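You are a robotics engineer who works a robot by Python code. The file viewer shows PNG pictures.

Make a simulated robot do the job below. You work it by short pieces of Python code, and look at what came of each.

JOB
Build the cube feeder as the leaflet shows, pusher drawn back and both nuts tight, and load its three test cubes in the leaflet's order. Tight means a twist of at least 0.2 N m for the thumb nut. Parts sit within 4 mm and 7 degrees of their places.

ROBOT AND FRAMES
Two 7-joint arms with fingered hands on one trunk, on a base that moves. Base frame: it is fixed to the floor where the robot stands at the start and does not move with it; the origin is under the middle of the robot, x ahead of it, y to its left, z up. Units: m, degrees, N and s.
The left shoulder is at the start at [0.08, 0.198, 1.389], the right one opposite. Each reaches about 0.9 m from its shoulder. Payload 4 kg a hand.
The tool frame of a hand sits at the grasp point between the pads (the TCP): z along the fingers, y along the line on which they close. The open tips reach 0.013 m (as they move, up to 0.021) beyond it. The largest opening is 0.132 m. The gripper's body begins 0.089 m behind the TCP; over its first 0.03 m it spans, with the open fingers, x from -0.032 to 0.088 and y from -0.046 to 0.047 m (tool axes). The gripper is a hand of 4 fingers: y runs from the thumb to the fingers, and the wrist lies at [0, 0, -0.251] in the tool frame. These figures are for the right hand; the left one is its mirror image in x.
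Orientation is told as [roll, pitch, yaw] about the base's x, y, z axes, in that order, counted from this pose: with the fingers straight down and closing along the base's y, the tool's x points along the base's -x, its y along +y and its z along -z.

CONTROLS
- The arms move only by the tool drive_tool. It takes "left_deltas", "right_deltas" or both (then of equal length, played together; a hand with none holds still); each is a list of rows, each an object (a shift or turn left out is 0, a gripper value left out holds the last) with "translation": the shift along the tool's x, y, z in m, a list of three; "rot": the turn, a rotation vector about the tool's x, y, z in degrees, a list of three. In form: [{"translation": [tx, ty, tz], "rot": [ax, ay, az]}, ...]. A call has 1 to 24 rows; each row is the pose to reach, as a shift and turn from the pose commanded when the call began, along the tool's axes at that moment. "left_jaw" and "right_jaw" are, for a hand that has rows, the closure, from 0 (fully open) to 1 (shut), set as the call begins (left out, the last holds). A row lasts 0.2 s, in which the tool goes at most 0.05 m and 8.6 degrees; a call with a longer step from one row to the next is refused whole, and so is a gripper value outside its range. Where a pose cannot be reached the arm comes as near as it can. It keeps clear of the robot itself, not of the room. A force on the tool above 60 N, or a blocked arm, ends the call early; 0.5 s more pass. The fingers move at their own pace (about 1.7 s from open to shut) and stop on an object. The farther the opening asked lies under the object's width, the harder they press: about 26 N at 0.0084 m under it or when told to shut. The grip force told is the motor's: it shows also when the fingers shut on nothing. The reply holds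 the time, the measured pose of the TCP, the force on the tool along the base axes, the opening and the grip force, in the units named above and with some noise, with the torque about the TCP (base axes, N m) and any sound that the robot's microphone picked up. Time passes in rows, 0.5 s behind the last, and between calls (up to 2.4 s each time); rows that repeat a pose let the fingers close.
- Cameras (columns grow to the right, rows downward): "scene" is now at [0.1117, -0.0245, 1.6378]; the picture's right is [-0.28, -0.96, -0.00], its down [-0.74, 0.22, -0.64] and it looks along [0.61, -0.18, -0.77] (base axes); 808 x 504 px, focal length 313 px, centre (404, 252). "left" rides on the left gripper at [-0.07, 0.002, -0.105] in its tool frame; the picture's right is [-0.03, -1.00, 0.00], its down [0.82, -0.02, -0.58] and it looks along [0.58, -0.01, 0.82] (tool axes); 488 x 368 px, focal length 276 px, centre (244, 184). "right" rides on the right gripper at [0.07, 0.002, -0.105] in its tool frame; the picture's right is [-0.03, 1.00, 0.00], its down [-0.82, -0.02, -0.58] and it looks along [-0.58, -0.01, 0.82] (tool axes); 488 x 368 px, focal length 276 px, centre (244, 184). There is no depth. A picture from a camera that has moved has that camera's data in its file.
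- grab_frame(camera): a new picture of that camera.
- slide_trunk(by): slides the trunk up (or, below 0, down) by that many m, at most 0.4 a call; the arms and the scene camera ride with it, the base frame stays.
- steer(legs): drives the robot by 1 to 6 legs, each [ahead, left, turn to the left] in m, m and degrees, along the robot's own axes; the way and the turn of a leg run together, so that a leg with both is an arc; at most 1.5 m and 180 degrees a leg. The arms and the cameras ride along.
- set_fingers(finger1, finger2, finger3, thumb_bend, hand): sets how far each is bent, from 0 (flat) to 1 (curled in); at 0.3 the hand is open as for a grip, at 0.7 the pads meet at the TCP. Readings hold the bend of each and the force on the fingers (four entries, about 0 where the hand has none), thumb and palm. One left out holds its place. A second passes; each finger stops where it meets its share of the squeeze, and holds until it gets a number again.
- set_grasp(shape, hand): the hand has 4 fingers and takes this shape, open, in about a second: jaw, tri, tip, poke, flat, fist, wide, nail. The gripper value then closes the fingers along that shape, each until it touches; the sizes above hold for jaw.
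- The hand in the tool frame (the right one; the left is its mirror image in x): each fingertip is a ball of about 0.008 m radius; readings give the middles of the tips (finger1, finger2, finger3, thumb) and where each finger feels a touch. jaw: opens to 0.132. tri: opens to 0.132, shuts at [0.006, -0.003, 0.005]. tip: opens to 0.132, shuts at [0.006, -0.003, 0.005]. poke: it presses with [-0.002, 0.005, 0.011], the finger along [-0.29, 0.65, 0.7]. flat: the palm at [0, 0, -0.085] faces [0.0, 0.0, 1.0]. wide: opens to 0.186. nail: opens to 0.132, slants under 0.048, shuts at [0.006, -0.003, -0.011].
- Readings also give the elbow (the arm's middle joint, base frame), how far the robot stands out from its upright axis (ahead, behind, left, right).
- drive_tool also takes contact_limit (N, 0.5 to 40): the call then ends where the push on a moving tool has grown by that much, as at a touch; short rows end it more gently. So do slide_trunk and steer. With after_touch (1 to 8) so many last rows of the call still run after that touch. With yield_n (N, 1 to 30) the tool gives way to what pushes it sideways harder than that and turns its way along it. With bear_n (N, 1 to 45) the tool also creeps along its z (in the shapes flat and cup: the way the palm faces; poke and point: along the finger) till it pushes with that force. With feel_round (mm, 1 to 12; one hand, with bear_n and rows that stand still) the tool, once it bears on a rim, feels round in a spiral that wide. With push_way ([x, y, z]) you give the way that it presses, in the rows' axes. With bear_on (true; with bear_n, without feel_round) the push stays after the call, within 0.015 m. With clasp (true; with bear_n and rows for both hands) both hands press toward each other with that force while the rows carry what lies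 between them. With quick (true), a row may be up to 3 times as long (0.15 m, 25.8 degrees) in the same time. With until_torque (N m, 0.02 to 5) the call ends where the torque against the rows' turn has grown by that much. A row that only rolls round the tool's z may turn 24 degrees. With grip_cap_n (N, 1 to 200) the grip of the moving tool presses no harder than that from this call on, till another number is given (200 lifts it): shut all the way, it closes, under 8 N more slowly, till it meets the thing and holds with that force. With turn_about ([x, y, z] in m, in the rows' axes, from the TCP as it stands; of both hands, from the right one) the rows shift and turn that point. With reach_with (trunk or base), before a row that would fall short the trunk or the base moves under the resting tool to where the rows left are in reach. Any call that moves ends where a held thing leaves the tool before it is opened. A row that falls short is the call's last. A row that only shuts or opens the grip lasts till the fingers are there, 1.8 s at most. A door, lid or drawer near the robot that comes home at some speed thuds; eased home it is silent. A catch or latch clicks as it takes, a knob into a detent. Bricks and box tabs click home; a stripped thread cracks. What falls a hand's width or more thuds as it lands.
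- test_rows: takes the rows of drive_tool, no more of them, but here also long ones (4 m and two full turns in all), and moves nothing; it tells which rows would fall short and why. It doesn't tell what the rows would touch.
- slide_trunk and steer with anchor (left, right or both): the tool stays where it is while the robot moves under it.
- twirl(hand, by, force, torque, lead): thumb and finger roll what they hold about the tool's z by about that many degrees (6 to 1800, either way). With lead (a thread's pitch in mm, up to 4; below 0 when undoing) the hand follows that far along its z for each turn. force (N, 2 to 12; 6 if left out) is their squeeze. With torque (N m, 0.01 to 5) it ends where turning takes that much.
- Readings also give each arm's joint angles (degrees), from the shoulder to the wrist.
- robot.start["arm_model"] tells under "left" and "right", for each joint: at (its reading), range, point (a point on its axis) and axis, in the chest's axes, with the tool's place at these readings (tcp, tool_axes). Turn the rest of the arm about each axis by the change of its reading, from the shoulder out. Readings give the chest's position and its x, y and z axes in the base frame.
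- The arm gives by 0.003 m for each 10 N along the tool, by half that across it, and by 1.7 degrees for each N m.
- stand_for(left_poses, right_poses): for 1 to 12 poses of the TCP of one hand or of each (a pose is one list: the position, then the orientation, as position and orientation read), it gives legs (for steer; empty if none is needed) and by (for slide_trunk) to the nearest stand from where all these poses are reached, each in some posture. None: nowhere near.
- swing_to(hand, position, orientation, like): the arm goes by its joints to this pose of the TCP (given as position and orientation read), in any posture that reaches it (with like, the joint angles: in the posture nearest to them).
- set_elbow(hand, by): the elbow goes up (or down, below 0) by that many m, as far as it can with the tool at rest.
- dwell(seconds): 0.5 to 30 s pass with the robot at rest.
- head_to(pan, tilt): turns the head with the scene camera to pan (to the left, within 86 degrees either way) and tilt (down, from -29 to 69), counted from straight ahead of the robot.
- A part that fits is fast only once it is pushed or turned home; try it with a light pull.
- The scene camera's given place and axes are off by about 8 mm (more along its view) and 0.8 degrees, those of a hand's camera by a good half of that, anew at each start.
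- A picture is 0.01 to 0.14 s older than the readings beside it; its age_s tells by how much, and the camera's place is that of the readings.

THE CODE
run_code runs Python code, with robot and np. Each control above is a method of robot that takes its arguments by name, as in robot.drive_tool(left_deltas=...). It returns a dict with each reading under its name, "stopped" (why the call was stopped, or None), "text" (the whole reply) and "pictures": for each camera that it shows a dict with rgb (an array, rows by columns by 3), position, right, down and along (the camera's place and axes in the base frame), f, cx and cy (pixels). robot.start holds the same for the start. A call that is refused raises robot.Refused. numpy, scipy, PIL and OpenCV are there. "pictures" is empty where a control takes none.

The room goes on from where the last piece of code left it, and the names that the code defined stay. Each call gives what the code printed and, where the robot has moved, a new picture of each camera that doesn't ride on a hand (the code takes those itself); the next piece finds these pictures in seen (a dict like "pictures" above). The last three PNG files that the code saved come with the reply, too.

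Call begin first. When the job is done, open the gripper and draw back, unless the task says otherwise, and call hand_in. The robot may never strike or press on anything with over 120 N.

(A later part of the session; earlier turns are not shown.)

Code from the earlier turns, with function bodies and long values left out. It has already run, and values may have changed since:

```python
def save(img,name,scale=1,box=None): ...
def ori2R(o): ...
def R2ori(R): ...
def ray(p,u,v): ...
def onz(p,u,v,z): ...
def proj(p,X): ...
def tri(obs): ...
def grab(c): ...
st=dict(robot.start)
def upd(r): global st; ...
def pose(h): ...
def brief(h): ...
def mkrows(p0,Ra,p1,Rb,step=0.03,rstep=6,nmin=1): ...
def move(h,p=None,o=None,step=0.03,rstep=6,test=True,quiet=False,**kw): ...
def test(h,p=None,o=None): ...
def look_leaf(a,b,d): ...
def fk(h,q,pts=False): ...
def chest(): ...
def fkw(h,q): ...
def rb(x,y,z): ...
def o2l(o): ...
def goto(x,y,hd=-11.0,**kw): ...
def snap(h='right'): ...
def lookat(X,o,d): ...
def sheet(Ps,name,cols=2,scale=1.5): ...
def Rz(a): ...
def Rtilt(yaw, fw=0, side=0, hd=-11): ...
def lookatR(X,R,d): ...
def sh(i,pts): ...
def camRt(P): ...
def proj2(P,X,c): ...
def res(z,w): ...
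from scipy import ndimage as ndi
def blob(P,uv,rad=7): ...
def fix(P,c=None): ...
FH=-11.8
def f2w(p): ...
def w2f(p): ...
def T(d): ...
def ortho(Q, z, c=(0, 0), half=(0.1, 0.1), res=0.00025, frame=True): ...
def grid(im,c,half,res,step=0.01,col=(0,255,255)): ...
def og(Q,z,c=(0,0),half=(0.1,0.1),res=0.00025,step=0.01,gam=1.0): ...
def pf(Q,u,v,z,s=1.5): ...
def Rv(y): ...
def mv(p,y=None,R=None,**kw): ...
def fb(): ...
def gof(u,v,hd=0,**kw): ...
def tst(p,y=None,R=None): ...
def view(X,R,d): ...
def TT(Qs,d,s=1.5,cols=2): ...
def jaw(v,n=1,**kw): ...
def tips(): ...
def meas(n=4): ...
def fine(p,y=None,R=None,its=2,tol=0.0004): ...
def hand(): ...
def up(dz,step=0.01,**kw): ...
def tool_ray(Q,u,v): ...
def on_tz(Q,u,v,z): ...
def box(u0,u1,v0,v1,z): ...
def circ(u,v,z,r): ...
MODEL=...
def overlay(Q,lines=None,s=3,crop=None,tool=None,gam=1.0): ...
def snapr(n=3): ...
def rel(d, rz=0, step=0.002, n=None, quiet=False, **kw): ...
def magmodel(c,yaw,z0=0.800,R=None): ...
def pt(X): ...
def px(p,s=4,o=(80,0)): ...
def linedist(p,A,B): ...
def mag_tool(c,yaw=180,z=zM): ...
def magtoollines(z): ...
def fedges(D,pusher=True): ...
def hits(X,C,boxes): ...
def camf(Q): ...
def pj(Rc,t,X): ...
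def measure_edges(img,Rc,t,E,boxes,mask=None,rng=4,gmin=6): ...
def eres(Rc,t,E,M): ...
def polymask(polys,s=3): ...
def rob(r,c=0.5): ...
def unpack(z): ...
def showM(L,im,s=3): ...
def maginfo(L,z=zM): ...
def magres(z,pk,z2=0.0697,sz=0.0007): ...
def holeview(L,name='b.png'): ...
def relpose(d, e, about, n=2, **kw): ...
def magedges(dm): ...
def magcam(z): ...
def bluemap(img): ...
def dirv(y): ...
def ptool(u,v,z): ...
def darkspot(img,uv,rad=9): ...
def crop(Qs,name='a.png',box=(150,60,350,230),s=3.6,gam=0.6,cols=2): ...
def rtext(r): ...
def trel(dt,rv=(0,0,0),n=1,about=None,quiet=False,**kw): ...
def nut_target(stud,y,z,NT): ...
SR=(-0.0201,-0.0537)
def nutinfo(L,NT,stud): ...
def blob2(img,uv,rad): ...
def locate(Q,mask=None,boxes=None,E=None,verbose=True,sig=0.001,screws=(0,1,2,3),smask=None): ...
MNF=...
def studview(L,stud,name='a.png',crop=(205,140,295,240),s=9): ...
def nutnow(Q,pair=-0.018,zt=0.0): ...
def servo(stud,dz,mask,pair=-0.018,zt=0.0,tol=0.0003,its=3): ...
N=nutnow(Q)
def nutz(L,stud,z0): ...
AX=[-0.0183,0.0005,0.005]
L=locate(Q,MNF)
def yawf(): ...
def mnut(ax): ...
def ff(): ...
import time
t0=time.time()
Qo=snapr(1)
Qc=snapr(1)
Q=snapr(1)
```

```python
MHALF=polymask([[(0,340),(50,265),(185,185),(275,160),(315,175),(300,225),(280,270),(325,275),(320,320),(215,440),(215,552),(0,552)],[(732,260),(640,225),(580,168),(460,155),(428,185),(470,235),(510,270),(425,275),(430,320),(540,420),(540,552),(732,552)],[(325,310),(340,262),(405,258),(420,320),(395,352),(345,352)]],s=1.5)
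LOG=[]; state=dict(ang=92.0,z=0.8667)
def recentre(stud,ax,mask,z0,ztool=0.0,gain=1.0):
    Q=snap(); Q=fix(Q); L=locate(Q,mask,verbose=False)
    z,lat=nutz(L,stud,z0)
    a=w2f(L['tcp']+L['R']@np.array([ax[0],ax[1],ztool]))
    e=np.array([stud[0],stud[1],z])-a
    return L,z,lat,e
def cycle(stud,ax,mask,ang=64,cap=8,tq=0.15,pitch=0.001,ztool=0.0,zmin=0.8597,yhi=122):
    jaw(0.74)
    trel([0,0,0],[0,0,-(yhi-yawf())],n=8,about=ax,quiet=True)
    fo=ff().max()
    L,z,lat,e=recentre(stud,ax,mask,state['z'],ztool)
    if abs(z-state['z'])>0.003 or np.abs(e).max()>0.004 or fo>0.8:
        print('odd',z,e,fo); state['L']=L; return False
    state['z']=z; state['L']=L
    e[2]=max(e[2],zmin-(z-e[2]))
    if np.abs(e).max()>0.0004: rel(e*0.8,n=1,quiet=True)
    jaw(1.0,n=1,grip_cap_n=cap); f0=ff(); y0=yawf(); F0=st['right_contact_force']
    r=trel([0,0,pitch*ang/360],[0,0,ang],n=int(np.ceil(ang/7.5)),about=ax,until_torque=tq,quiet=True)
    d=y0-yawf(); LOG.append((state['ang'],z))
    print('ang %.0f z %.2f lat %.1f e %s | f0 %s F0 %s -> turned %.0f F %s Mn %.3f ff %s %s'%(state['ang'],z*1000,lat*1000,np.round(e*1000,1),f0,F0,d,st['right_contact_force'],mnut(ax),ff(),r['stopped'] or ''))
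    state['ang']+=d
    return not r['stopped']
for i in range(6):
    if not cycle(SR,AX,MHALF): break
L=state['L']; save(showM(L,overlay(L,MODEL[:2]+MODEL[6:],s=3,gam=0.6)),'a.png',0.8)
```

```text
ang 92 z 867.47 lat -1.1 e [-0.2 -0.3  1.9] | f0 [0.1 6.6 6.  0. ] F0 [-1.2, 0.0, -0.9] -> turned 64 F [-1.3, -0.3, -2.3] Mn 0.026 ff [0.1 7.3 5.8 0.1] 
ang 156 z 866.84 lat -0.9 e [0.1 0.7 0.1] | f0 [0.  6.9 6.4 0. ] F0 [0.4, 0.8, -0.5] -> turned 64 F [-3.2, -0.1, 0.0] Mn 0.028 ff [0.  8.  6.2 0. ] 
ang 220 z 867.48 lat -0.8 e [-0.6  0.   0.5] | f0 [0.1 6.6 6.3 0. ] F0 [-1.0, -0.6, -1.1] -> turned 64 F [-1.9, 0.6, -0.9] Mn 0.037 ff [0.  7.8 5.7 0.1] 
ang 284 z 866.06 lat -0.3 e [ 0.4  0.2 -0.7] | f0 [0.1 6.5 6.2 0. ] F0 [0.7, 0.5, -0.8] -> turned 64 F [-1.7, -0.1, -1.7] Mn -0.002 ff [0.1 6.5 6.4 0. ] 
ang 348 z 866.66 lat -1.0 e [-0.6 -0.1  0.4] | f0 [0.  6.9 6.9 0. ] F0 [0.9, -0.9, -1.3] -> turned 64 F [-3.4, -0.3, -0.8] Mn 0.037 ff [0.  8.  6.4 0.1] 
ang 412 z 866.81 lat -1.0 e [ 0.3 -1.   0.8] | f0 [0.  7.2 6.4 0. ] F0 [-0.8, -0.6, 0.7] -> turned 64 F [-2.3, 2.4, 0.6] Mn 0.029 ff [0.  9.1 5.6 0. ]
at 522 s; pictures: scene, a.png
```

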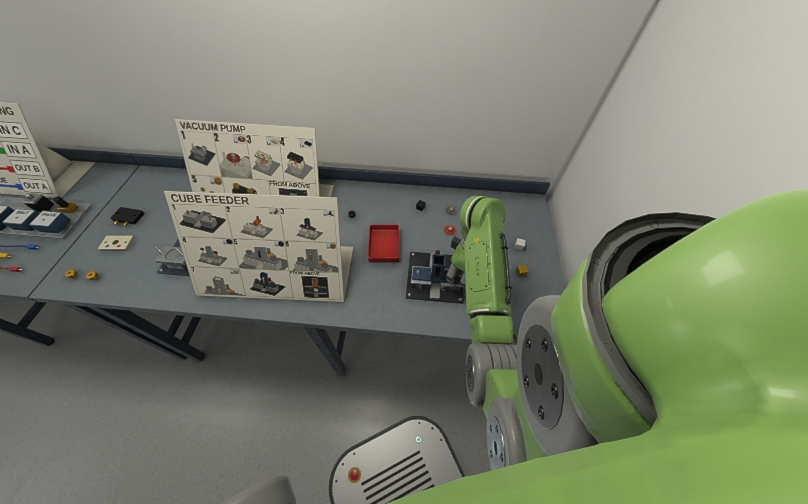

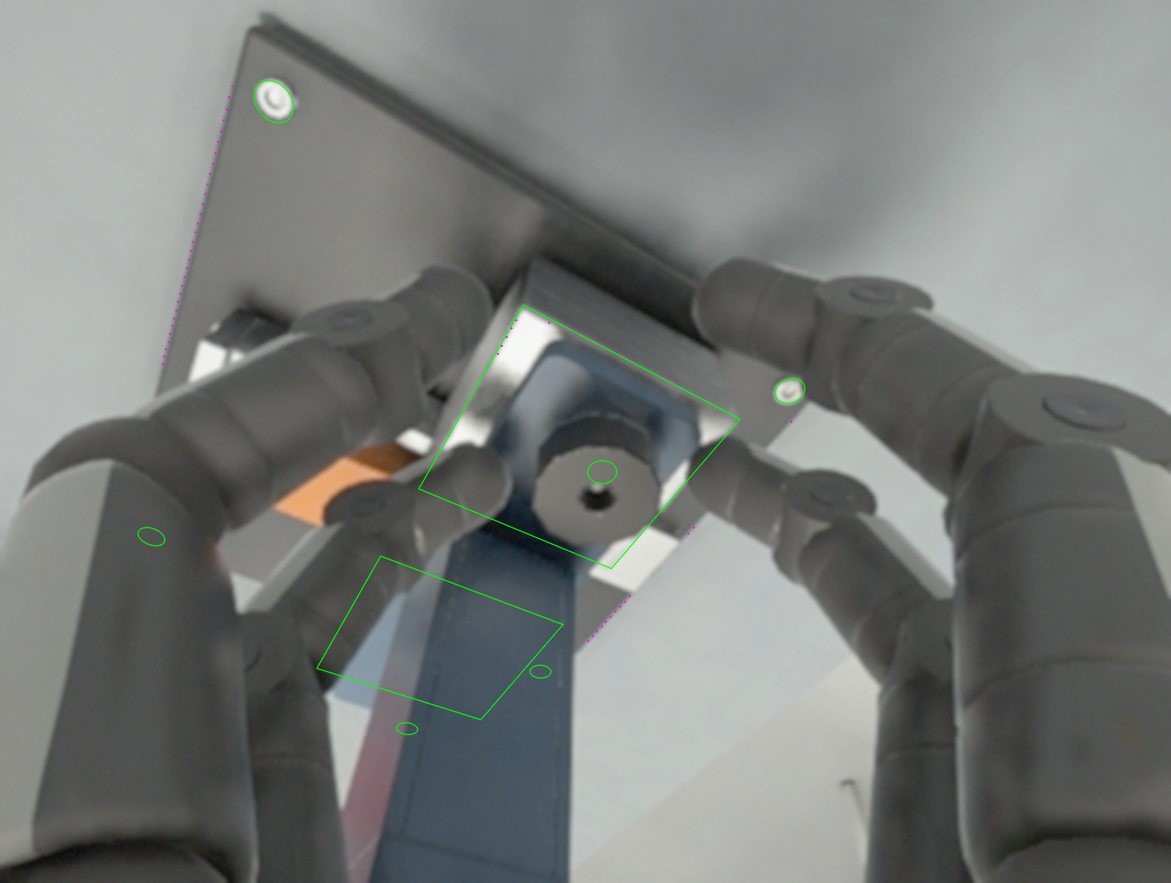

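```python
def fmean(s=1.5):
    r=upd(robot.dwell(seconds=s)); return np.round(Rz(FH).T@r['right_mean force'],2)
print(fmean()); Qa=grab('right')
rel([0,0,0.003],step=0.0005,contact_limit=4); print(fmean()); Qb=grab('right'); hand()
crop([Qa,Qb],box=(190,150,310,250),s=6)
```

```text
[-2.21  2.14 -0.41]
f [-0.0294 -0.07    0.8679] ori [0.0, -0.3, 57.9] F [-2.8  1.5 -1.6] M [-0.01, 0.02, 0.07] w 0.0034 g 8.2 stop: stopped in row 7 (right hand): the force on the tool changed by as much as was asked; the commanded pose now lies on the row's line, as far along as the tool got q [27.0, -13.1, 40.0, 76.9, 133.0, 130.3, -12.0]
[-2.3   1.51 -1.96]
w 0.0034 g 7.9 ff [0.1, 8.2, 5.6, 0.1, 0.0, 0.0] tips [[17.9, 7.3, 6.0], [-18.6, 19.1, 6.6], [-17.7, -17.0, 5.6], [16.8, -4.2, 5.3]] touch [None, [-0.0178, 0.0141, 0.0055], [-0.0186, -0.0116, 0.0046], None]
at 527 s; pictures: scene, a.png
```

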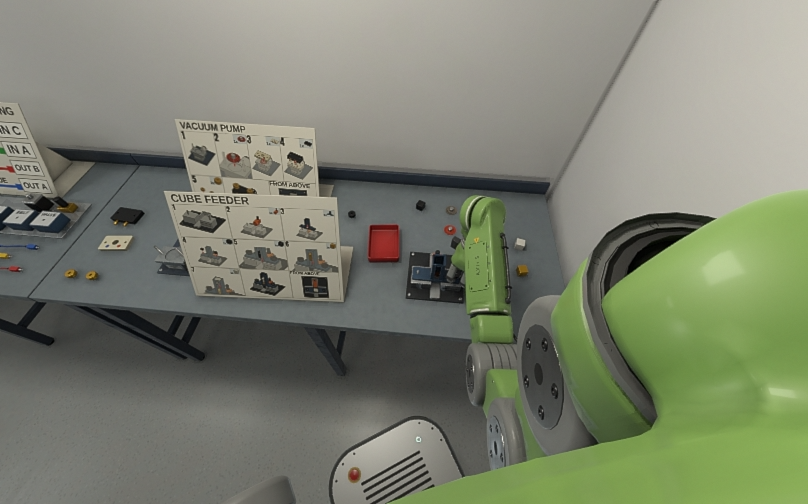

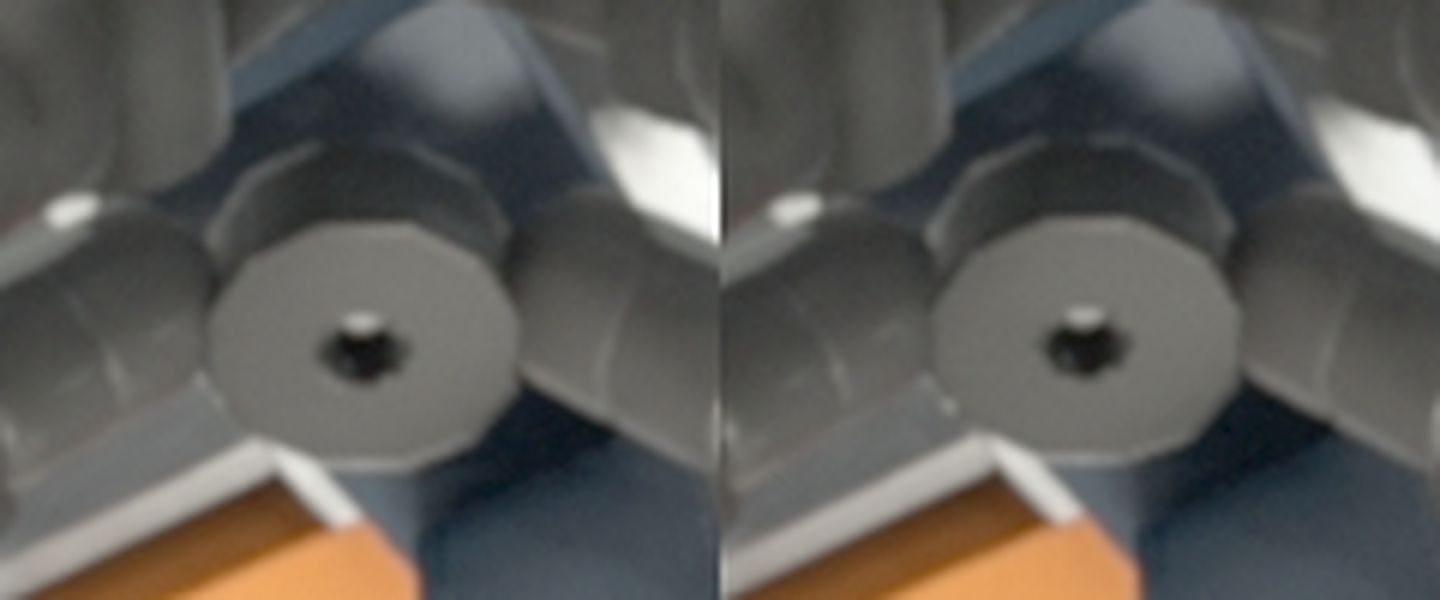

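```python
def nutfit(L,stud,z0,r=0.0127):
    g=ndi.gaussian_filter(L['rgb'].astype(float).mean(2),0.6); Rc,t=camf(L)
    side=Rc[:,0].copy(); side[2]=0; side/=np.linalg.norm(side)
    A=np.linspace(0,2*np.pi,48,endpoint=False); U=np.c_[np.cos(A),np.sin(A),0*A]
    ring=lambda z,l,r: pj(Rc,t,np.array([*stud,z])+l*side+r*U)
    best=None
    for z in z0+np.arange(-0.004,0.00401,0.0001):
        for l in np.arange(-0.002,0.00201,0.0002):
            a=ring(z,l,r-0.0006)-.5; b=ring(z,l,r+0.0006)-.5
            d=ndi.map_coordinates(g,[a[:,1],a[:,0]],order=1)-ndi.map_coordinates(g,[b[:,1],b[:,0]],order=1)
            sc=np.clip(d,-5,25).mean()
            if best is None or sc>best[0]: best=(sc,z,l)
    return best[1],best[2]
nutz=lambda L,stud,z0: nutfit(L,stud,z0)
print(nutfit(state['L'],SR,0.866))
rel([0,0,-0.001],n=1)
state['z']=0.866
for i in range(8):
    if not cycle(SR,AX,MHALF): break
L=state['L']; save(overlay(L,[circ(*SR,state['z'],0.0127)],s=7,gam=0.6,crop=(180,140,320,250)),'a.png')
```

```text
(np.float64(0.867), np.float64(-0.0011999999999999997))
f [-0.0294 -0.07    0.8676] ori [0.0, -0.3, 57.9] F [-1.8  1.9 -0.6] M [0.03, 0.03, 0.09] w 0.0034 g 8.0 stop: None q [27.1, -13.1, 39.9, 76.9, 133.1, 130.2, -11.9]
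ang 476 z 866.80 lat -1.4 e [-0.8  0.2 -0.6] | f0 [0.  6.4 6.3 0. ] F0 [0.3, 1.1, -1.7] -> turned 64 F [-0.3, -0.5, 0.6] Mn 0.032 ff [0.  6.8 6.7 0. ] 
ang 540 z 866.80 lat -1.2 e [0.4 0.2 0.8] | f0 [0.  6.2 6.9 0.1] F0 [1.0, -0.5, -1.3] -> turned 64 F [-2.1, -0.2, 0.3] Mn 0.014 ff [0.1 7.7 6.1 0. ] 
ang 604 z 867.20 lat -0.4 e [0.5 0.2 0.9] | f0 [0.1 7.2 6.6 0. ] F0 [0.4, -0.1, -1.3] -> turned 64 F [-1.9, 0.5, -1.6] Mn 0.018 ff [0.  7.3 6.4 0. ] 
ang 668 z 865.60 lat -0.8 e [-0.3  0.4 -1. ] | f0 [0.  7.2 6.4 0. ] F0 [-1.4, -0.3, -1.1] -> turned 64 F [-3.3, 0.1, 0.5] Mn 0.014 ff [0.1 8.5 6.4 0.1] 
ang 733 z 865.90 lat -1.2 e [-0.4 -0.8 -0.4] | f0 [0.1 6.9 6.3 0. ] F0 [-1.0, 0.1, -1.1] -> turned 64 F [-0.3, 1.2, -0.5] Mn 0.021 ff [0.1 6.7 5.9 0.1] 
ang 797 z 866.70 lat -0.4 e [ 0.3 -0.5  0.8] | f0 [0.  7.6 6.1 0. ] F0 [-1.9, 0.7, -1.4] -> turned 64 F [-1.6, 1.6, -2.1] Mn 0.039 ff [0.1 8.5 5.5 0. ] 
ang 861 z 866.20 lat -0.6 e [0.3 0.3 0.2] | f0 [0.1 6.2 6.1 0. ] F0 [-0.3, -0.6, -0.9] -> turned 64 F [-1.6, 1.2, -2.0] Mn -0.016 ff [0.  7.2 5.9 0.1] 
ang 925 z 866.30 lat -0.4 e [1.2 0.1 0.8] | f0 [0.  7.2 6.2 0. ] F0 [-1.0, -0.1, -1.0] -> turned 64 F [-2.3, 1.1, -1.4] Mn 0.015 ff [0.  8.  5.7 0. ]
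at 618 s; pictures: scene, a.png
```

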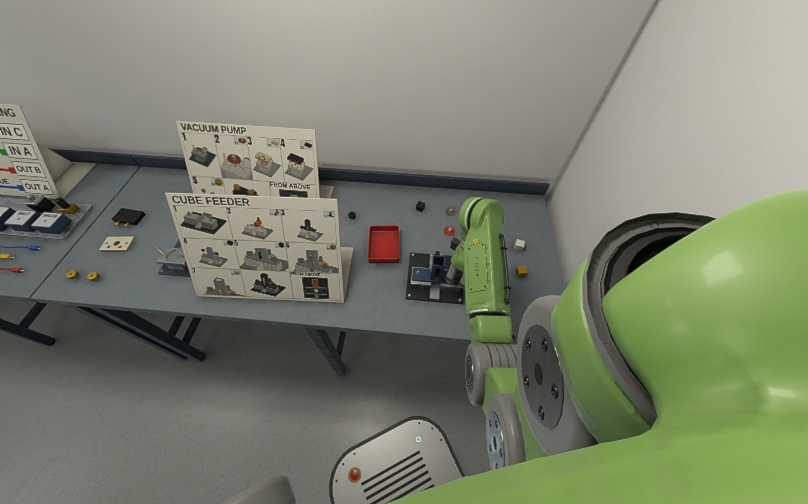

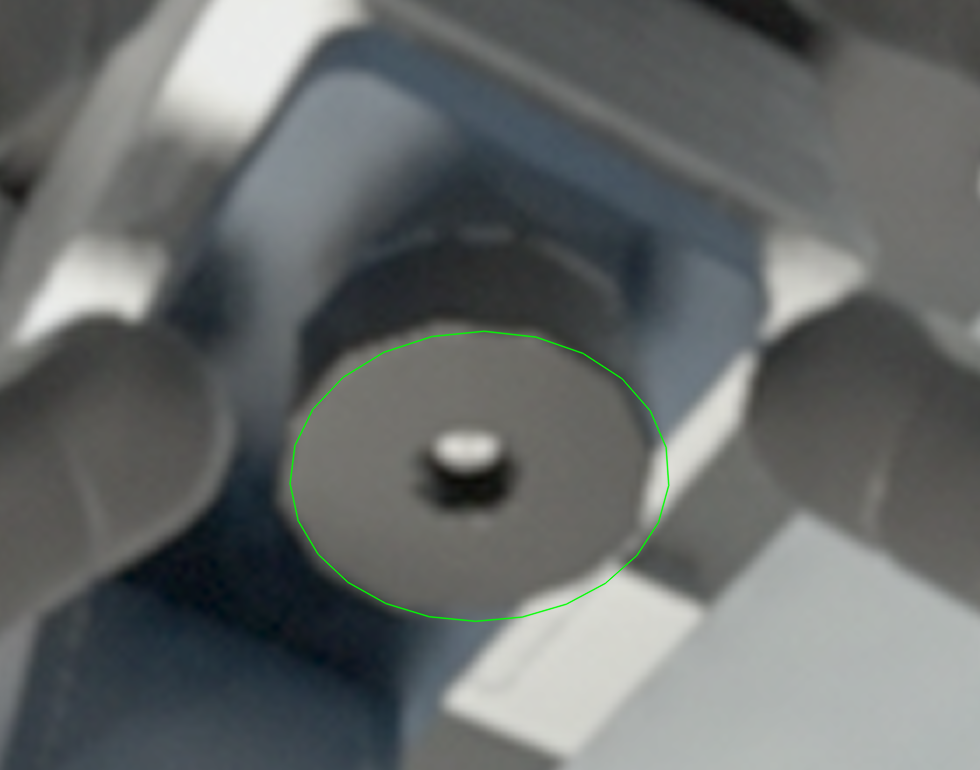

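```python
def nutfit(L,stud,z0,r=0.0126):
    g=ndi.gaussian_filter(np.sqrt(L['rgb'].astype(float).mean(2)),0.6); Rc,t=camf(L)
    side=Rc[:,0].copy(); side[2]=0; side/=np.linalg.norm(side)
    A=np.linspace(0,2*np.pi,60,endpoint=False); U=np.c_[np.cos(A),np.sin(A),0*A]
    ring=lambda z,l,r: pj(Rc,t,np.array([*stud,z])+l*side+r*U)
    best=None
    for z in z0+np.arange(-0.004,0.00401,0.0001):
        for l in np.arange(-0.002,0.00201,0.0002):
            a=ring(z,l,r-0.0005)-.5; b=ring(z,l,r+0.0005)-.5
            d=ndi.map_coordinates(g,[a[:,1],a[:,0]],order=1)-ndi.map_coordinates(g,[b[:,1],b[:,0]],order=1)
            sc=np.sqrt(np.abs(d)+0.05).mean()
            if best is None or sc>best[0]: best=(sc,z,l)
    return best[1],best[2]
print(nutfit(state['L'],SR,0.866))
ims=[]
for i in range(12):
    ok=cycle(SR,AX,MHALF); ims.append(state['L'])
    if not ok: break
crop(ims,box=(210,170,290,240),s=4.5,cols=4)
```

```text
(np.float64(0.8656), np.float64(-0.0007999999999999995))
ang 989 z 865.20 lat -1.2 e [-1.2  0.2 -0.7] | f0 [0.  7.3 7.2 0. ] F0 [-0.4, 0.1, -0.6] -> turned 64 F [-1.6, 0.9, -2.6] Mn 0.027 ff [0.  8.5 6.3 0.1] 
ang 1053 z 865.20 lat -1.0 e [ 0.1  0.  -0.9] | f0 [0.  7.3 7.5 0. ] F0 [-0.3, -0.3, -0.7] -> turned 64 F [-2.4, 3.0, -0.8] Mn 0.020 ff [0.1 8.8 6.4 0. ] 
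ang 1117 z 864.80 lat -1.2 e [-0.9  0.3  0.2] | f0 [0.  6.9 7.  0.1] F0 [0.7, 0.7, -0.4] -> turned 64 F [-0.2, 2.8, -2.0] Mn 0.043 ff [0.  8.2 6.2 0. ] 
ang 1180 z 864.90 lat -0.8 e [0.9 0.2 0.1] | f0 [0.1 7.3 6.5 0. ] F0 [-1.0, 0.6, -0.5] -> turned 64 F [0.6, 0.2, -2.3] Mn 0.036 ff [0.  7.  6.2 0. ] 
ang 1244 z 864.70 lat -1.0 e [ 0.  -0.4  0.8] | f0 [0.  6.4 6.5 0.1] F0 [0.2, -0.4, -1.1] -> turned 64 F [-1.4, 0.2, -2.4] Mn 0.029 ff [0.  7.  5.6 0. ] 
ang 1308 z 864.60 lat -1.0 e [ 0.1 -0.2 -0.3] | f0 [0.  7.6 7.6 0. ] F0 [0.2, -0.5, -0.2] -> turned 64 F [-1.9, 1.4, 0.1] Mn 0.017 ff [0.  8.5 6.4 0. ] 
ang 1372 z 864.30 lat -1.0 e [ 0.6 -0.4 -0.3] | f0 [0.1 6.6 6.4 0. ] F0 [-0.2, 0.5, -0.8] -> turned 64 F [-2.0, 1.7, -2.9] Mn 0.042 ff [0.  7.8 5.7 0. ] 
ang 1436 z 863.80 lat -1.4 e [-0.9  0.4 -0.7] | f0 [0.  6.7 6.7 0. ] F0 [-0.9, 0.5, -1.3] -> turned 64 F [-1.9, 0.6, 1.1] Mn 0.077 ff [0.1 7.7 5.9 0. ] 
ang 1500 z 863.10 lat -0.6 e [0.4 0.3 0.5] | f0 [0.  6.2 7.  0.1] F0 [0.4, 1.1, -0.6] -> turned 64 F [-0.6, 0.6, -1.7] Mn 0.115 ff [0.  8.  7.3 0. ] 
ang 1563 z 863.70 lat -1.2 e [-0.3  0.2  0.3] | f0 [0.1 6.2 6.4 0. ] F0 [0.3, 0.0, -0.7] -> turned 64 F [-1.8, -0.5, -0.2] Mn 0.072 ff [0.  7.6 6.5 0.1] 
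ang 1627 z 863.90 lat -0.8 e [ 0.7 -0.8  0.1] | f0 [0.  6.4 6.2 0. ] F0 [-0.8, 0.1, -1.9] -> turned 23 F [-1.4, -3.9, 0.6] Mn 0.117 ff [0.1 7.9 5.8 0. ] stopped in row 4 (right hand): the torque grew by the amount asked; the commanded pose is now the measured one
at 735 s; pictures: scene, a.png
```

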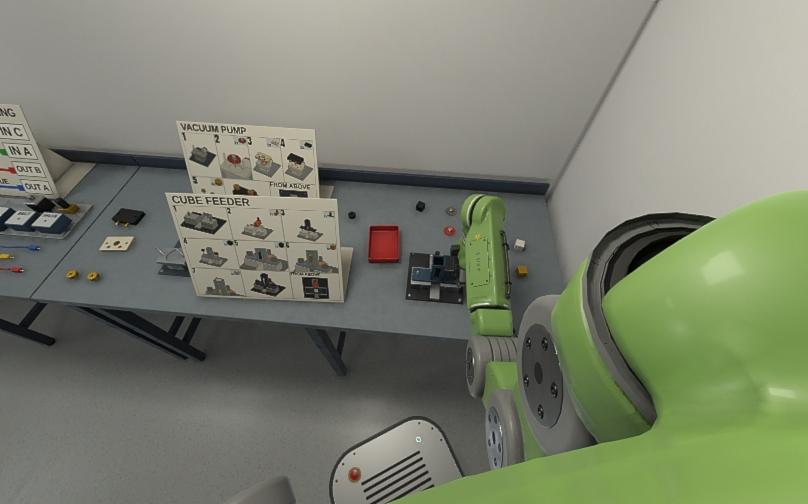

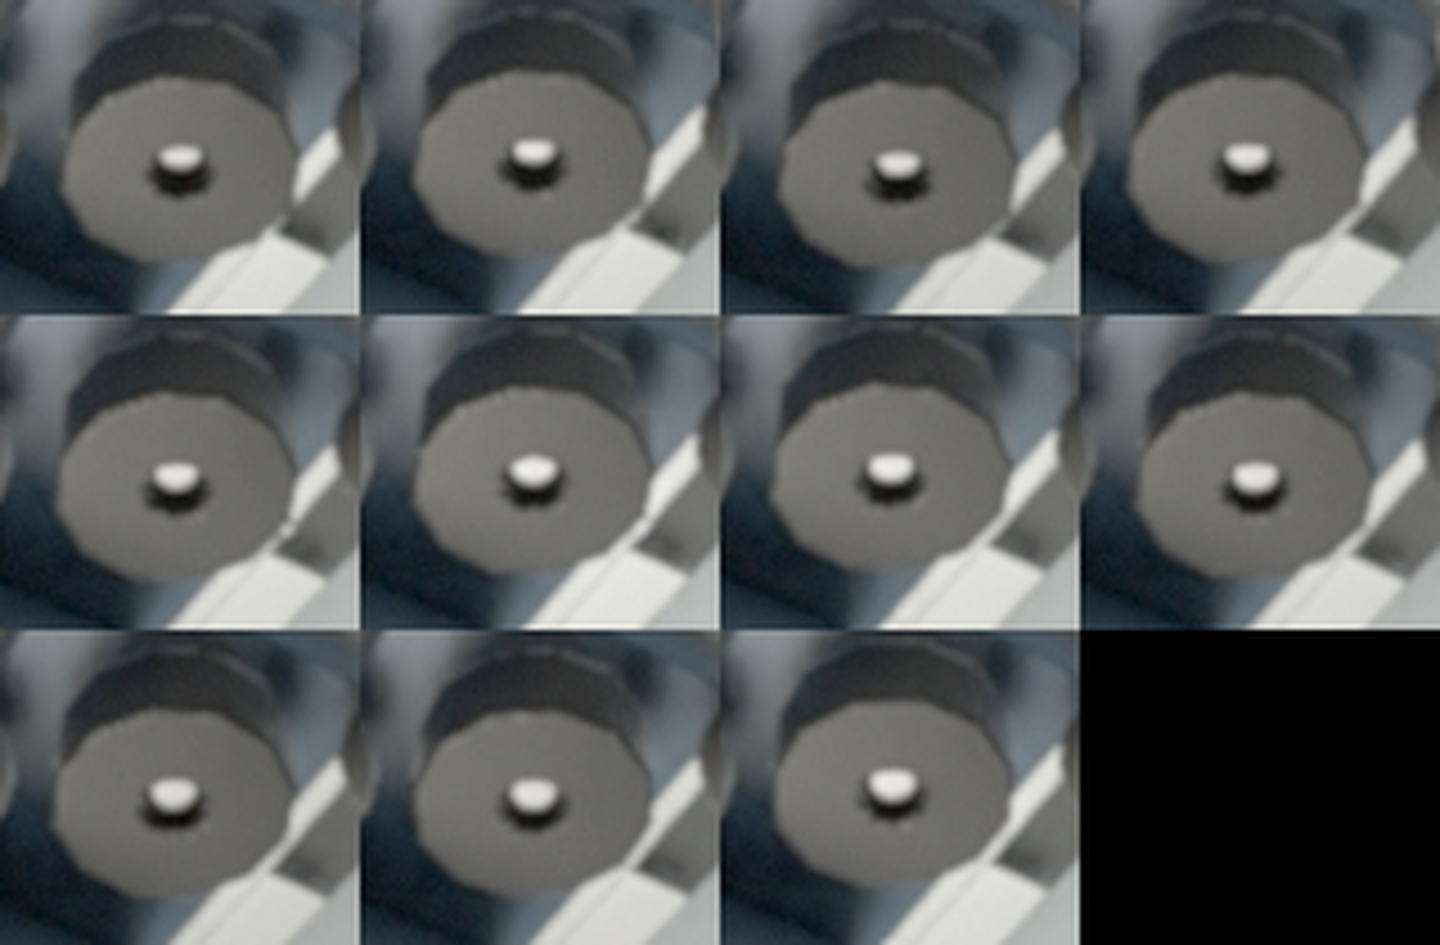

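```python
jaw(0.78); trel([0,0,0],[0,0,yawf()-90],n=3,about=AX); hand()
r=rel([0,0,-0.008],step=0.0005,contact_limit=3); hand()
zc=st['right_position'][2]
rel([0,0,0.004],step=0.002); jaw(0.5)
rel([0,-0.02,0.03],step=0.01)
jaw(0.0)
QV=[]
for R,d in [(Rtilt(FH+90,0,30),0.20)]:
    Q=view([-0.02,-0.054,0.852],R,d)
    if Q: QV.append(Q)
if QV: save((255*(QV[0]['rgb']/255.)**0.55),'a.png',7,(150,110,340,250))
```

```text
f [-0.0186 -0.0746  0.8634] ori [-0.2, -0.1, 89.8] F [-0.8  0.6  1.6] M [-0.01, -0.01, 0.04] w 0.0297 g 0.1 stop: None q [27.8, -10.2, 37.3, 75.2, 134.6, 127.8, -43.2]
w 0.0297 g 0.1 ff [0.0, 0.0, 0.1, 0.0, 0.0, 0.0] tips [[18.0, 22.6, 5.0], [-17.8, 21.3, 5.3], [-18.2, -23.3, 5.2], [19.5, -22.7, 3.8]] touch [None, [-0.02, 0.0132, 0.0049], [-0.0187, -0.0112, 0.0039], None]
f [-0.018  -0.0736  0.8604] ori [-0.1, -0.2, 90.0] F [-0.5  0.2  1.4] M [0.04, 0.04, 0.02] w 0.0299 g 0.2 stop: stopped in row 10 (right hand): the force on the tool changed by as much as was asked; the commanded pose now lies on the row's line, as far along as the tool got q [27.8, -10.0, 36.9, 75.0, 135.0, 127.2, -42.9]
w 0.0299 g 0.2 ff [0.0, 2.0, 0.0, 0.1, 0.0, 0.0] tips [[18.0, 22.6, 5.0], [-18.2, 22.8, 4.7], [-18.2, -23.3, 5.2], [19.5, -22.7, 3.8]] touch [None, [-0.0183, 0.0211, 0.0132], None, None]
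f [-0.0181 -0.0739  0.8633] ori [-0.2, -0.1, 90.0] F [-0.1 -0.6  0.8] M [0.0, -0.01, -0.03] w 0.0298 g 0.0 stop: None q [27.8, -10.3, 37.5, 75.3, 134.5, 127.9, -43.3]
f [-0.019  -0.0946  0.8936] ori [-0.2, -0.1, 90.0] F [ 0.4 -0.1 -0.1] M [0.02, -0.02, 0.04] w 0.0657 g 0.2 stop: None q [30.7, -12.2, 43.1, 75.6, 129.9, 134.9, -50.9]
view from [-0.02  -0.123  0.88 ]
f [-0.0187 -0.1235  0.8805] ori [0.5, -30.1, 89.6] F [ 0.9 -0.   0. ] M [-0.02, 0.01, 0.0] w 0.1316 g 0.0 stop: None q [52.5, -3.5, 36.1, 64.9, 156.6, 137.9, -68.0]
at 749 s; pictures: scene, a.png
```

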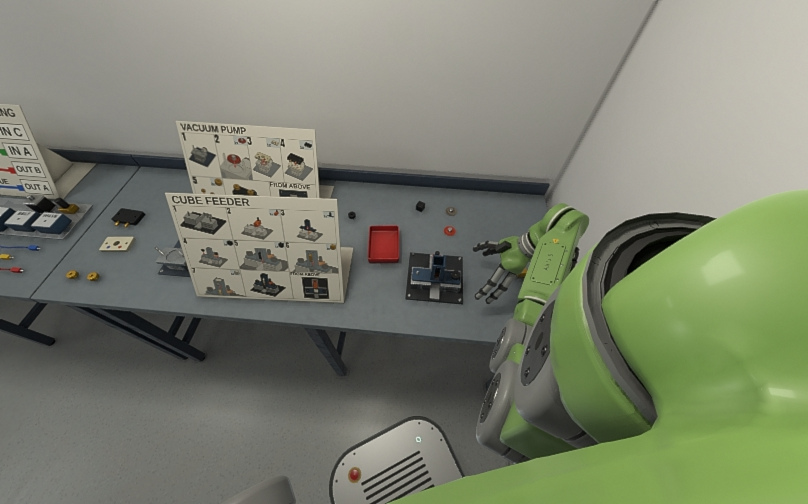

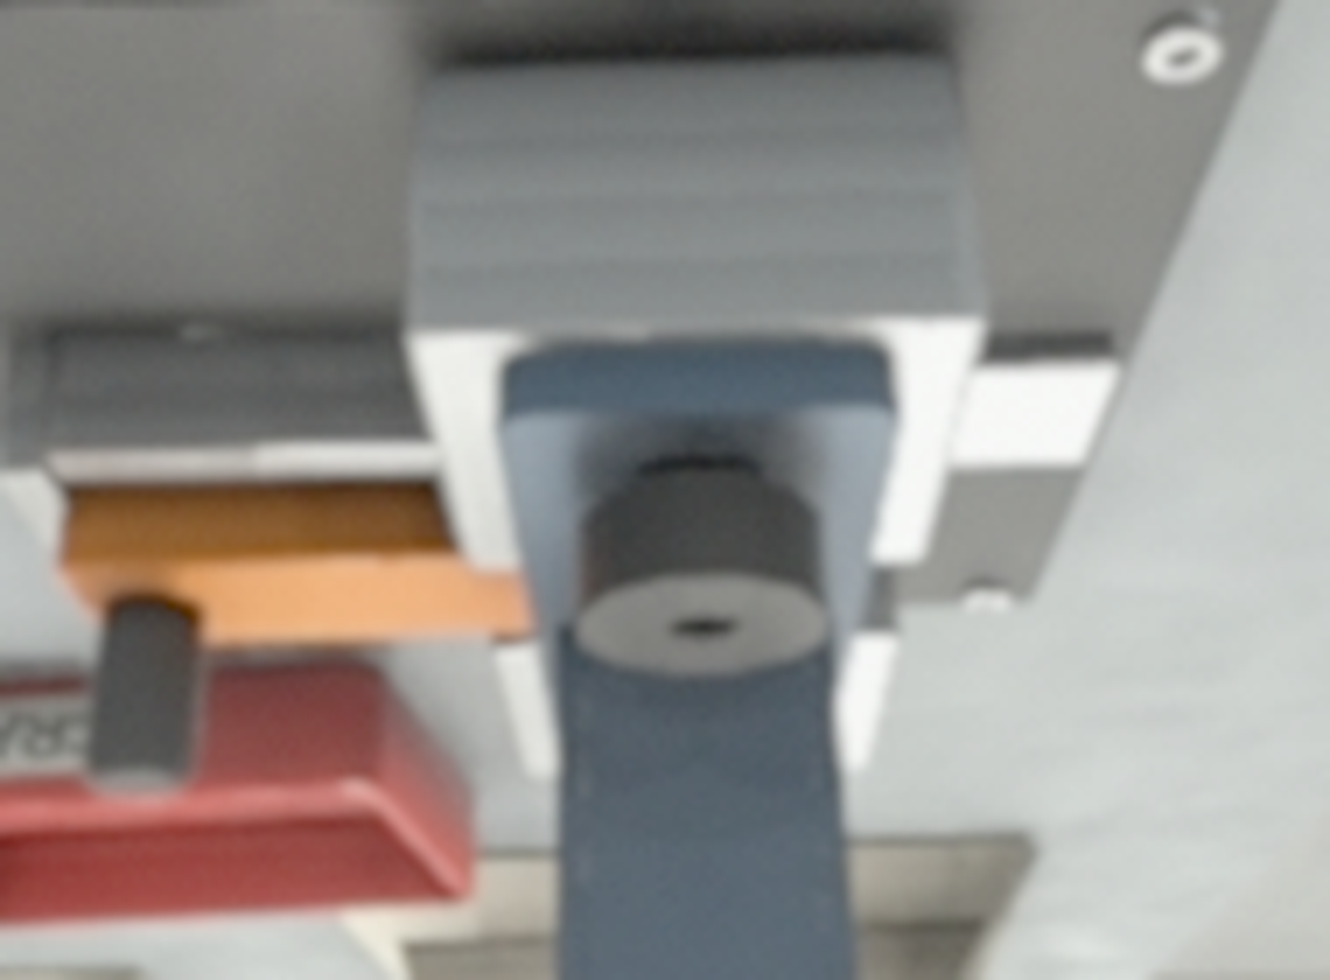

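```python
mv([-0.02,-0.10,0.89],90); jaw(0.72)
mv(nut_target(SR,90,0.885,AX),90,step=0.01)
mv(nut_target(SR,90,0.864,AX),90,step=0.005)
jaw(0.74)
trel([0,0,0],[0,0,-30],n=4,about=AX)
for i in range(2):
    L,z,lat,e=recentre(SR,AX,MHALF,0.863); print(z,lat,e)
    e[2]=0.8627-w2f(L['tcp'])[2]
    rel(e*0.9,n=1)
def torq(ax,n=6):
    Ms=[];Fs=[]
    for i in range(n):
        r=upd(robot.dwell(seconds=0.5)); Ms.append(r['right_moment']); Fs.append(r['right_mean force'])
    p,R=pose('right'); F=np.mean(Fs,0); M=np.mean(Ms,0); rr=-(R@np.array(ax))
    return round(float(M[2]+np.cross(rr,F)[2]),3),round(float(M[2]),3),np.round(Rz(FH).T@F,1)
print('free',torq(AX))
jaw(1.0,n=1,grip_cap_n=20); jaw(1.0,n=3); hand(); print('gripped',torq(AX))
Q0=grab('right')
for i in range(8):
    trel([0,0,0],[0,0,3],n=3,about=AX,quiet=True); T_=torq(AX); print(round(yawf(),1),T_,ff(),st['stopped'])
    if T_[0]>0.2: break
hand(); crop([Q0,grab('right')],box=(190,150,310,250),s=6)
```

```text
f [-0.0196 -0.099   0.889 ] ori [-0.4, 0.1, 90.0] F [0.5 0.  0.4] M [-0.01, 0.01, 0.03] w 0.1316 g 0.0 stop: None q [31.5, -12.5, 42.5, 76.0, 130.4, 133.8, -51.0]
f [-0.0195 -0.0723  0.8859] ori [0.2, 0.2, 90.1] F [-0.3  0.6  0.1] M [-0.03, 0.0, -0.01] w 0.0366 g 0.1 stop: None q [27.3, -11.3, 41.2, 75.4, 130.4, 133.6, -46.7]
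f [-0.0192 -0.0707  0.865 ] ori [-0.2, 0.2, 90.0] F [0.9 0.8 0. ] M [0.04, -0.03, -0.03] w 0.0366 g 0.1 stop: None q [27.2, -10.6, 37.5, 75.7, 134.0, 128.2, -43.1]
f [-0.0109 -0.0689  0.8641] ori [-0.2, -0.1, 120.1] F [-0.3  0.1  0.4] M [0.0, 0.0, 0.03] w 0.0342 g 0.1 stop: None q [27.1, -10.1, 40.2, 71.3, 135.6, 126.2, -71.7]
0.8639 -0.0003999999999999993 [ 1.74362914e-03  8.83146287e-05 -3.06116134e-04]
f [-0.0093 -0.0678  0.8617] ori [-0.3, 0.0, 120.0] F [-0.1  0.1  0.6] M [0.03, 0.01, 0.01] w 0.0342 g 0.0 stop: None q [27.0, -9.6, 39.8, 71.0, 135.8, 125.8, -71.2]
0.8639 -0.0007999999999999995 [-0.00014837 -0.00080868  0.00104783]
f [-0.0107 -0.0705  0.8622] ori [-0.4, -0.1, 119.9] F [0.1 0.1 0.6] M [0.01, -0.01, -0.01] w 0.0346 g 0.2 stop: None q [27.3, -9.7, 39.8, 71.0, 135.9, 125.8, -71.4]
free (0.004, 0.005, array([-0.1, -0. , -0. ]))
w 0.0083 g 20.7 ff [0.0, 17.0, 16.8, 0.0, 0.0, 0.0] tips [[17.7, 4.7, 4.9], [-18.0, 17.7, 3.7], [-18.6, -16.6, 3.6], [18.8, -3.8, 2.1]] touch [None, [-0.018, 0.013, 0.0041], [-0.0179, -0.0119, 0.0034], None]
gripped (0.004, 0.012, array([-0.5, -0. , -2. ]))
117.0 (0.087, 0.07, array([ 0.1,  1.7, -1.6])) [ 0.  16.6 17.8  0. ] None
114.1 (0.156, 0.14, array([ 0.3,  1.4, -1.7])) [ 0.  17.6 18.4  0.1] None
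111.1 (0.146, 0.145, array([-0.3,  1. , -1.7])) [ 0. 18. 18.  0.] None
108.1 (0.132, 0.118, array([ 1. , -0.8, -1.4])) [ 0.1 17.8 17.4  0.1] None
104.7 (0.049, 0.058, array([ 0.8, -4.6, -1. ])) [ 0.1 17.5 15.9  0. ] None
102.3 (0.087, 0.09, array([ 1.1, -5.2, -1.1])) [ 0.  17.7 16.2  0. ] None
99.1 (0.118, 0.118, array([ 1. , -5.7, -1. ])) [ 0.  18.  16.1  0. ] None
96.0 (0.157, 0.175, array([-0.1, -6.5, -0.9])) [ 0.  19.  15.6  0.1] None
w 0.0082 g 19.7 ff [0.0, 19.0, 15.6, 0.0, 0.1, 0.0] tips [[17.7, 4.7, 4.9], [-17.9, 17.8, 4.3], [-17.2, -17.0, 4.0], [18.8, -3.8, 2.1]] touch [None, [-0.0188, 0.0127, 0.0035], [-0.019, -0.0103, 0.0038], None]
at 802 s; pictures: scene, a.png
```

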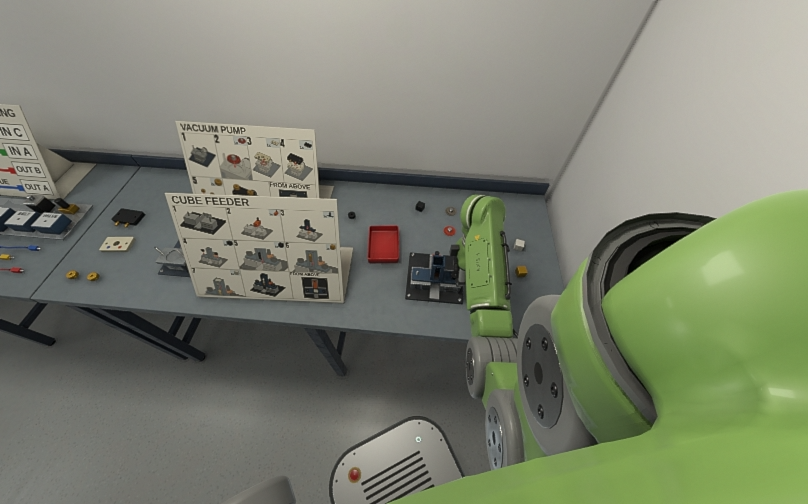

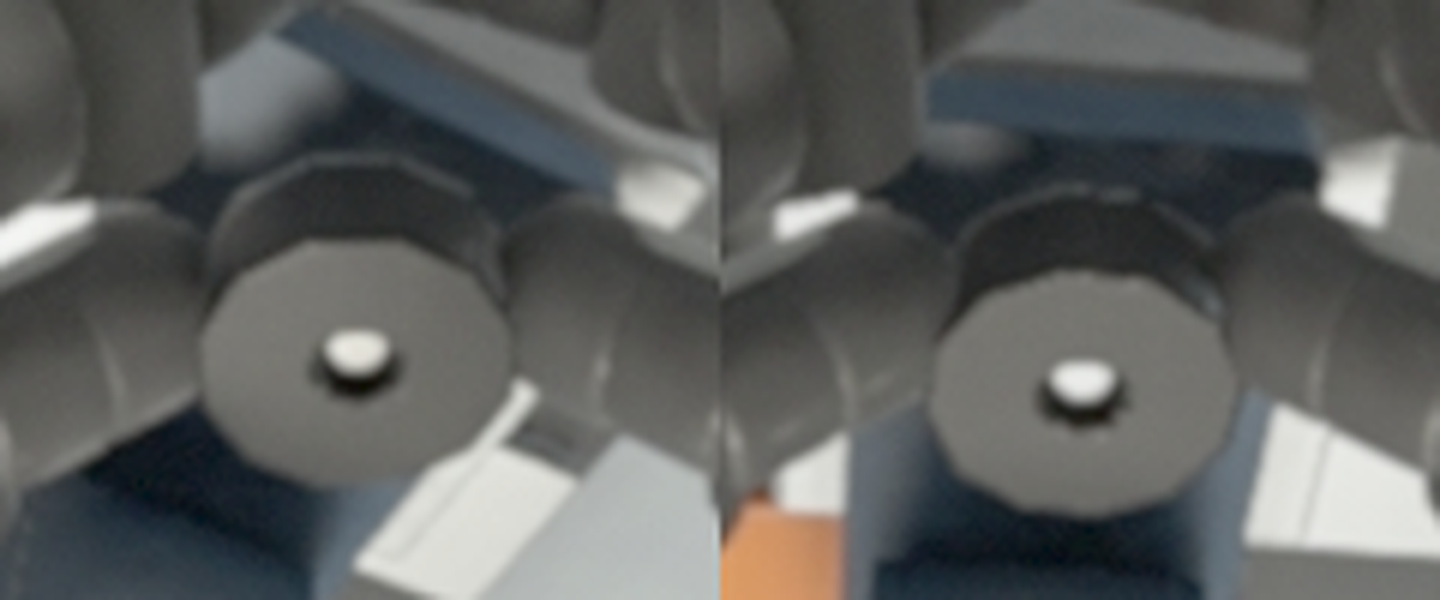

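```python
from scipy.optimize import minimize
def nutphase(Q,guess,z,Rc_t=None):
    Rc,t=camf(Q) if Rc_t is None else Rc_t
    g=ndi.gaussian_filter(np.sqrt(Q['rgb'].astype(float).mean(2)),0.5)
    k=np.repeat(np.arange(12),9); s_=np.tile(np.linspace(-0.9,0.9,9),12)
    def score(cx,cy,ph,ap):
        a=np.radians(ph+30*k); n=np.c_[np.cos(a),np.sin(a),0*a]; tt=np.c_[-np.sin(a),np.cos(a),0*a]
        X=np.array([cx,cy,z])+ap*n+(s_*ap*np.tan(np.pi/12))[:,None]*tt
        A=pj(Rc,t,X-0.0004*n)-.5; B=pj(Rc,t,X+0.0004*n)-.5
        d=ndi.map_coordinates(g,[A[:,1],A[:,0]],order=3,prefilter=False)-ndi.map_coordinates(g,[B[:,1],B[:,0]],order=3,prefilter=False)
        return np.sqrt(np.abs(d)+0.1).mean()
    gs=[(score(guess[0]+a,guess[1]+b,0,0.0125),a,b) for a in np.arange(-0.004,0.0041,0.0005) for b in np.arange(-0.004,0.0041,0.0005)]
    _,a,b=max(gs); best=None
    for ph in (0,10,20):
        r=minimize(lambda x:-score(x[0]/1000,x[1]/1000,x[2]*20,x[3]/1000),[(guess[0]+a)*1000,(guess[1]+b)*1000,ph/20,12.5],method='Nelder-Mead',options=dict(initial_simplex=np.array([(guess[0]+a)*1000,(guess[1]+b)*1000,ph/20,12.5])+np.vstack([np.zeros(4),np.eye(4)*0.25]),xatol=0.01,fatol=1e-5))
        if best is None or r.fun<best.fun: best=r
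    x=best.x; return round(x[2]*20%30,1),np.round(x[:2],1),round(x[3],2)
for L_,(a,z) in zip(ims,LOG[-11:]): print(round(a),nutphase(L_,SR,z))
print('before firm',nutphase(fix(Q0),SR,0.863))
print('now',nutphase(fix(grab('right')),SR,0.863))
```

```text
989 (np.float64(24.1), array([-19.1, -53.2]), np.float64(12.48))
1053 (np.float64(25.8), array([-19.2, -53.2]), np.float64(12.38))
1117 (np.float64(25.6), array([-19. , -53.1]), np.float64(12.43))
1180 (np.float64(28.0), array([-19.4, -53.2]), np.float64(12.4))
1244 (np.float64(25.1), array([-19.3, -53.3]), np.float64(12.42))
1308 (np.float64(26.5), array([-19.2, -53.1]), np.float64(12.37))
1372 (np.float64(24.0), array([-19.3, -53.3]), np.float64(12.44))
1436 (np.float64(25.6), array([-18.9, -53.1]), np.float64(12.44))
1500 (np.float64(28.3), array([-19.6, -53.4]), np.float64(12.46))
1563 (np.float64(6.1), array([-19.1, -53.2]), np.float64(12.43))
1627 (np.float64(3.1), array([-19.3, -53.1]), np.float64(12.39))
before firm (np.float64(2.8), array([-21. , -52.4]), np.float64(12.38))
now (np.float64(26.9), array([-20.3, -53.1]), np.float64(12.56))
at 804 s; pictures: none, as the robot has not moved
```

```python
def regrip_open(stud,ax,mask,yhi=118,ztcp=0.8630):
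    jaw(0.74)
    trel([0,0,0],[0,0,-(yhi-yawf())],n=max(1,int(np.ceil(abs(yhi-yawf())/7))),about=ax,quiet=True)
    for i in range(3):
        L=locate(fix(snap()),mask,verbose=False); ph,c,ap=nutphase(L,stud,0.8628)
        a=w2f(L['tcp']+L['R']@np.array([ax[0],ax[1],0]))
        e=np.r_[c/1000-a[:2],ztcp-w2f(L['tcp'])[2]]
        dy=(ph-yawf()+15)%30-15
        print('phase',ph,'centre',c,'e',np.round(e*1000,1),'dy',round(dy,1))
        if i==2 or (np.abs(e).max()<0.0005 and abs(dy)<2): break
        relpose(e*0.8,[0,0,dy],ax,n=max(1,int(np.ceil(abs(dy)/6))))
    return ph,L
def series(ax,n=5):
    out=[]
    for i in range(n):
        r=upd(robot.dwell(seconds=0.5)); p,R=pose('right'); F=np.array(r['right_mean force'])
        out.append(round(float(r['right_moment'][2]+np.cross(-(R@np.array(ax)),F)[2]),3))
    return out
ph0,L=regrip_open(SR,AX,MHALF)
jaw(1.0,n=1,grip_cap_n=200); jaw(1.0,n=3); hand(); fb()
Q0=grab('right'); y0=yawf()
r=trel([0,0,0],[0,0,12],n=6,about=AX,until_torque=0.3); print('Mn',mnut(AX),ff()); print(series(AX)); fb(); hand()
Q1=grab('right'); print(nutphase(fix(Q0),SR,0.8628),nutphase(fix(Q1),SR,0.8628),y0-yawf())
crop([Q0,Q1],box=(190,150,310,250),s=6)
```

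```text
phase 27.9 centre [-20.  -53.2] e [0.6 1.7 0.8] dy 0.7
f [-0.0106 -0.0697  0.8628] ori [-0.3, -0.2, 118.0] F [ 0.6 -0.4  0.3] M [-0.01, 0.03, 0.0] w 0.034 g 0.0 stop: None q [27.1, -9.7, 39.7, 71.2, 135.6, 126.2, -69.6]
phase 28.2 centre [-19.9 -53.4] e [0.1 0.6 0. ] dy 0.2
f [-0.0096 -0.0697  0.8627] ori [-0.3, -0.2, 118.0] F [ 0.6 -0.7  0. ] M [0.0, 0.0, 0.0] w 0.034 g 0.2 stop: None q [27.1, -9.5, 39.6, 71.1, 135.7, 126.0, -69.5]
phase 25.2 centre [-20. -53.] e [-0.3 -0.3 -0.4] dy -2.8
w 0.007 g 26.4 ff [0.1, 23.0, 21.5, 0.1, 0.0, 0.0] tips [[17.7, 6.3, 3.8], [-17.8, 18.3, 5.2], [-17.5, -16.1, 4.0], [19.2, -3.8, 2.4]] touch [None, [-0.0184, 0.0142, 0.0048], [-0.0198, -0.0123, 0.0035], None]
f [-0.0097 -0.068   0.8617] ori [-0.3, -0.1, 118.1] F [-2.5 -1.1 -2.8] M [-0.06, -0.01, 0.01] w 0.007 g 26.4 stop: None q [27.0, -9.6, 39.6, 71.2, 135.6, 126.1, -69.4]
f [-0.0135 -0.0703  0.863 ] ori [-0.1, 0.2, 106.9] F [-2.  -1.7 -1.2] M [-0.02, 0.02, 0.21] w 0.0066 g 26.0 stop: None q [26.9, -9.7, 38.6, 72.7, 134.9, 126.7, -58.7]
Mn 0.16546843038875952 [ 0.  24.8 21.9  0.1]
[0.223, 0.18, 0.199, 0.211, 0.177]
f [-0.0135 -0.0703  0.863 ] ori [-0.1, 0.2, 106.8] F [-2.7 -2.2 -2. ] M [-0.04, -0.03, 0.23] w 0.0066 g 25.8 stop: None q [26.9, -9.7, 38.6, 72.7, 134.9, 126.7, -58.6]
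w 0.0066 g 25.8 ff [0.1, 24.7, 21.9, 0.0, 0.1, 0.0] tips [[17.7, 6.3, 3.8], [-17.8, 18.3, 5.2], [-17.5, -16.1, 4.0], [19.2, -3.8, 2.4]] touch [None, [-0.0193, 0.0143, 0.005], [-0.018, -0.0109, 0.0037], None]
(np.float64(27.3), array([-20. , -52.4]), np.float64(12.34)) (np.float64(20.7), array([-19.3, -53.4]), np.float64(12.61)) 11.299999999999997
at 823 s; pictures: scene, a.png
```

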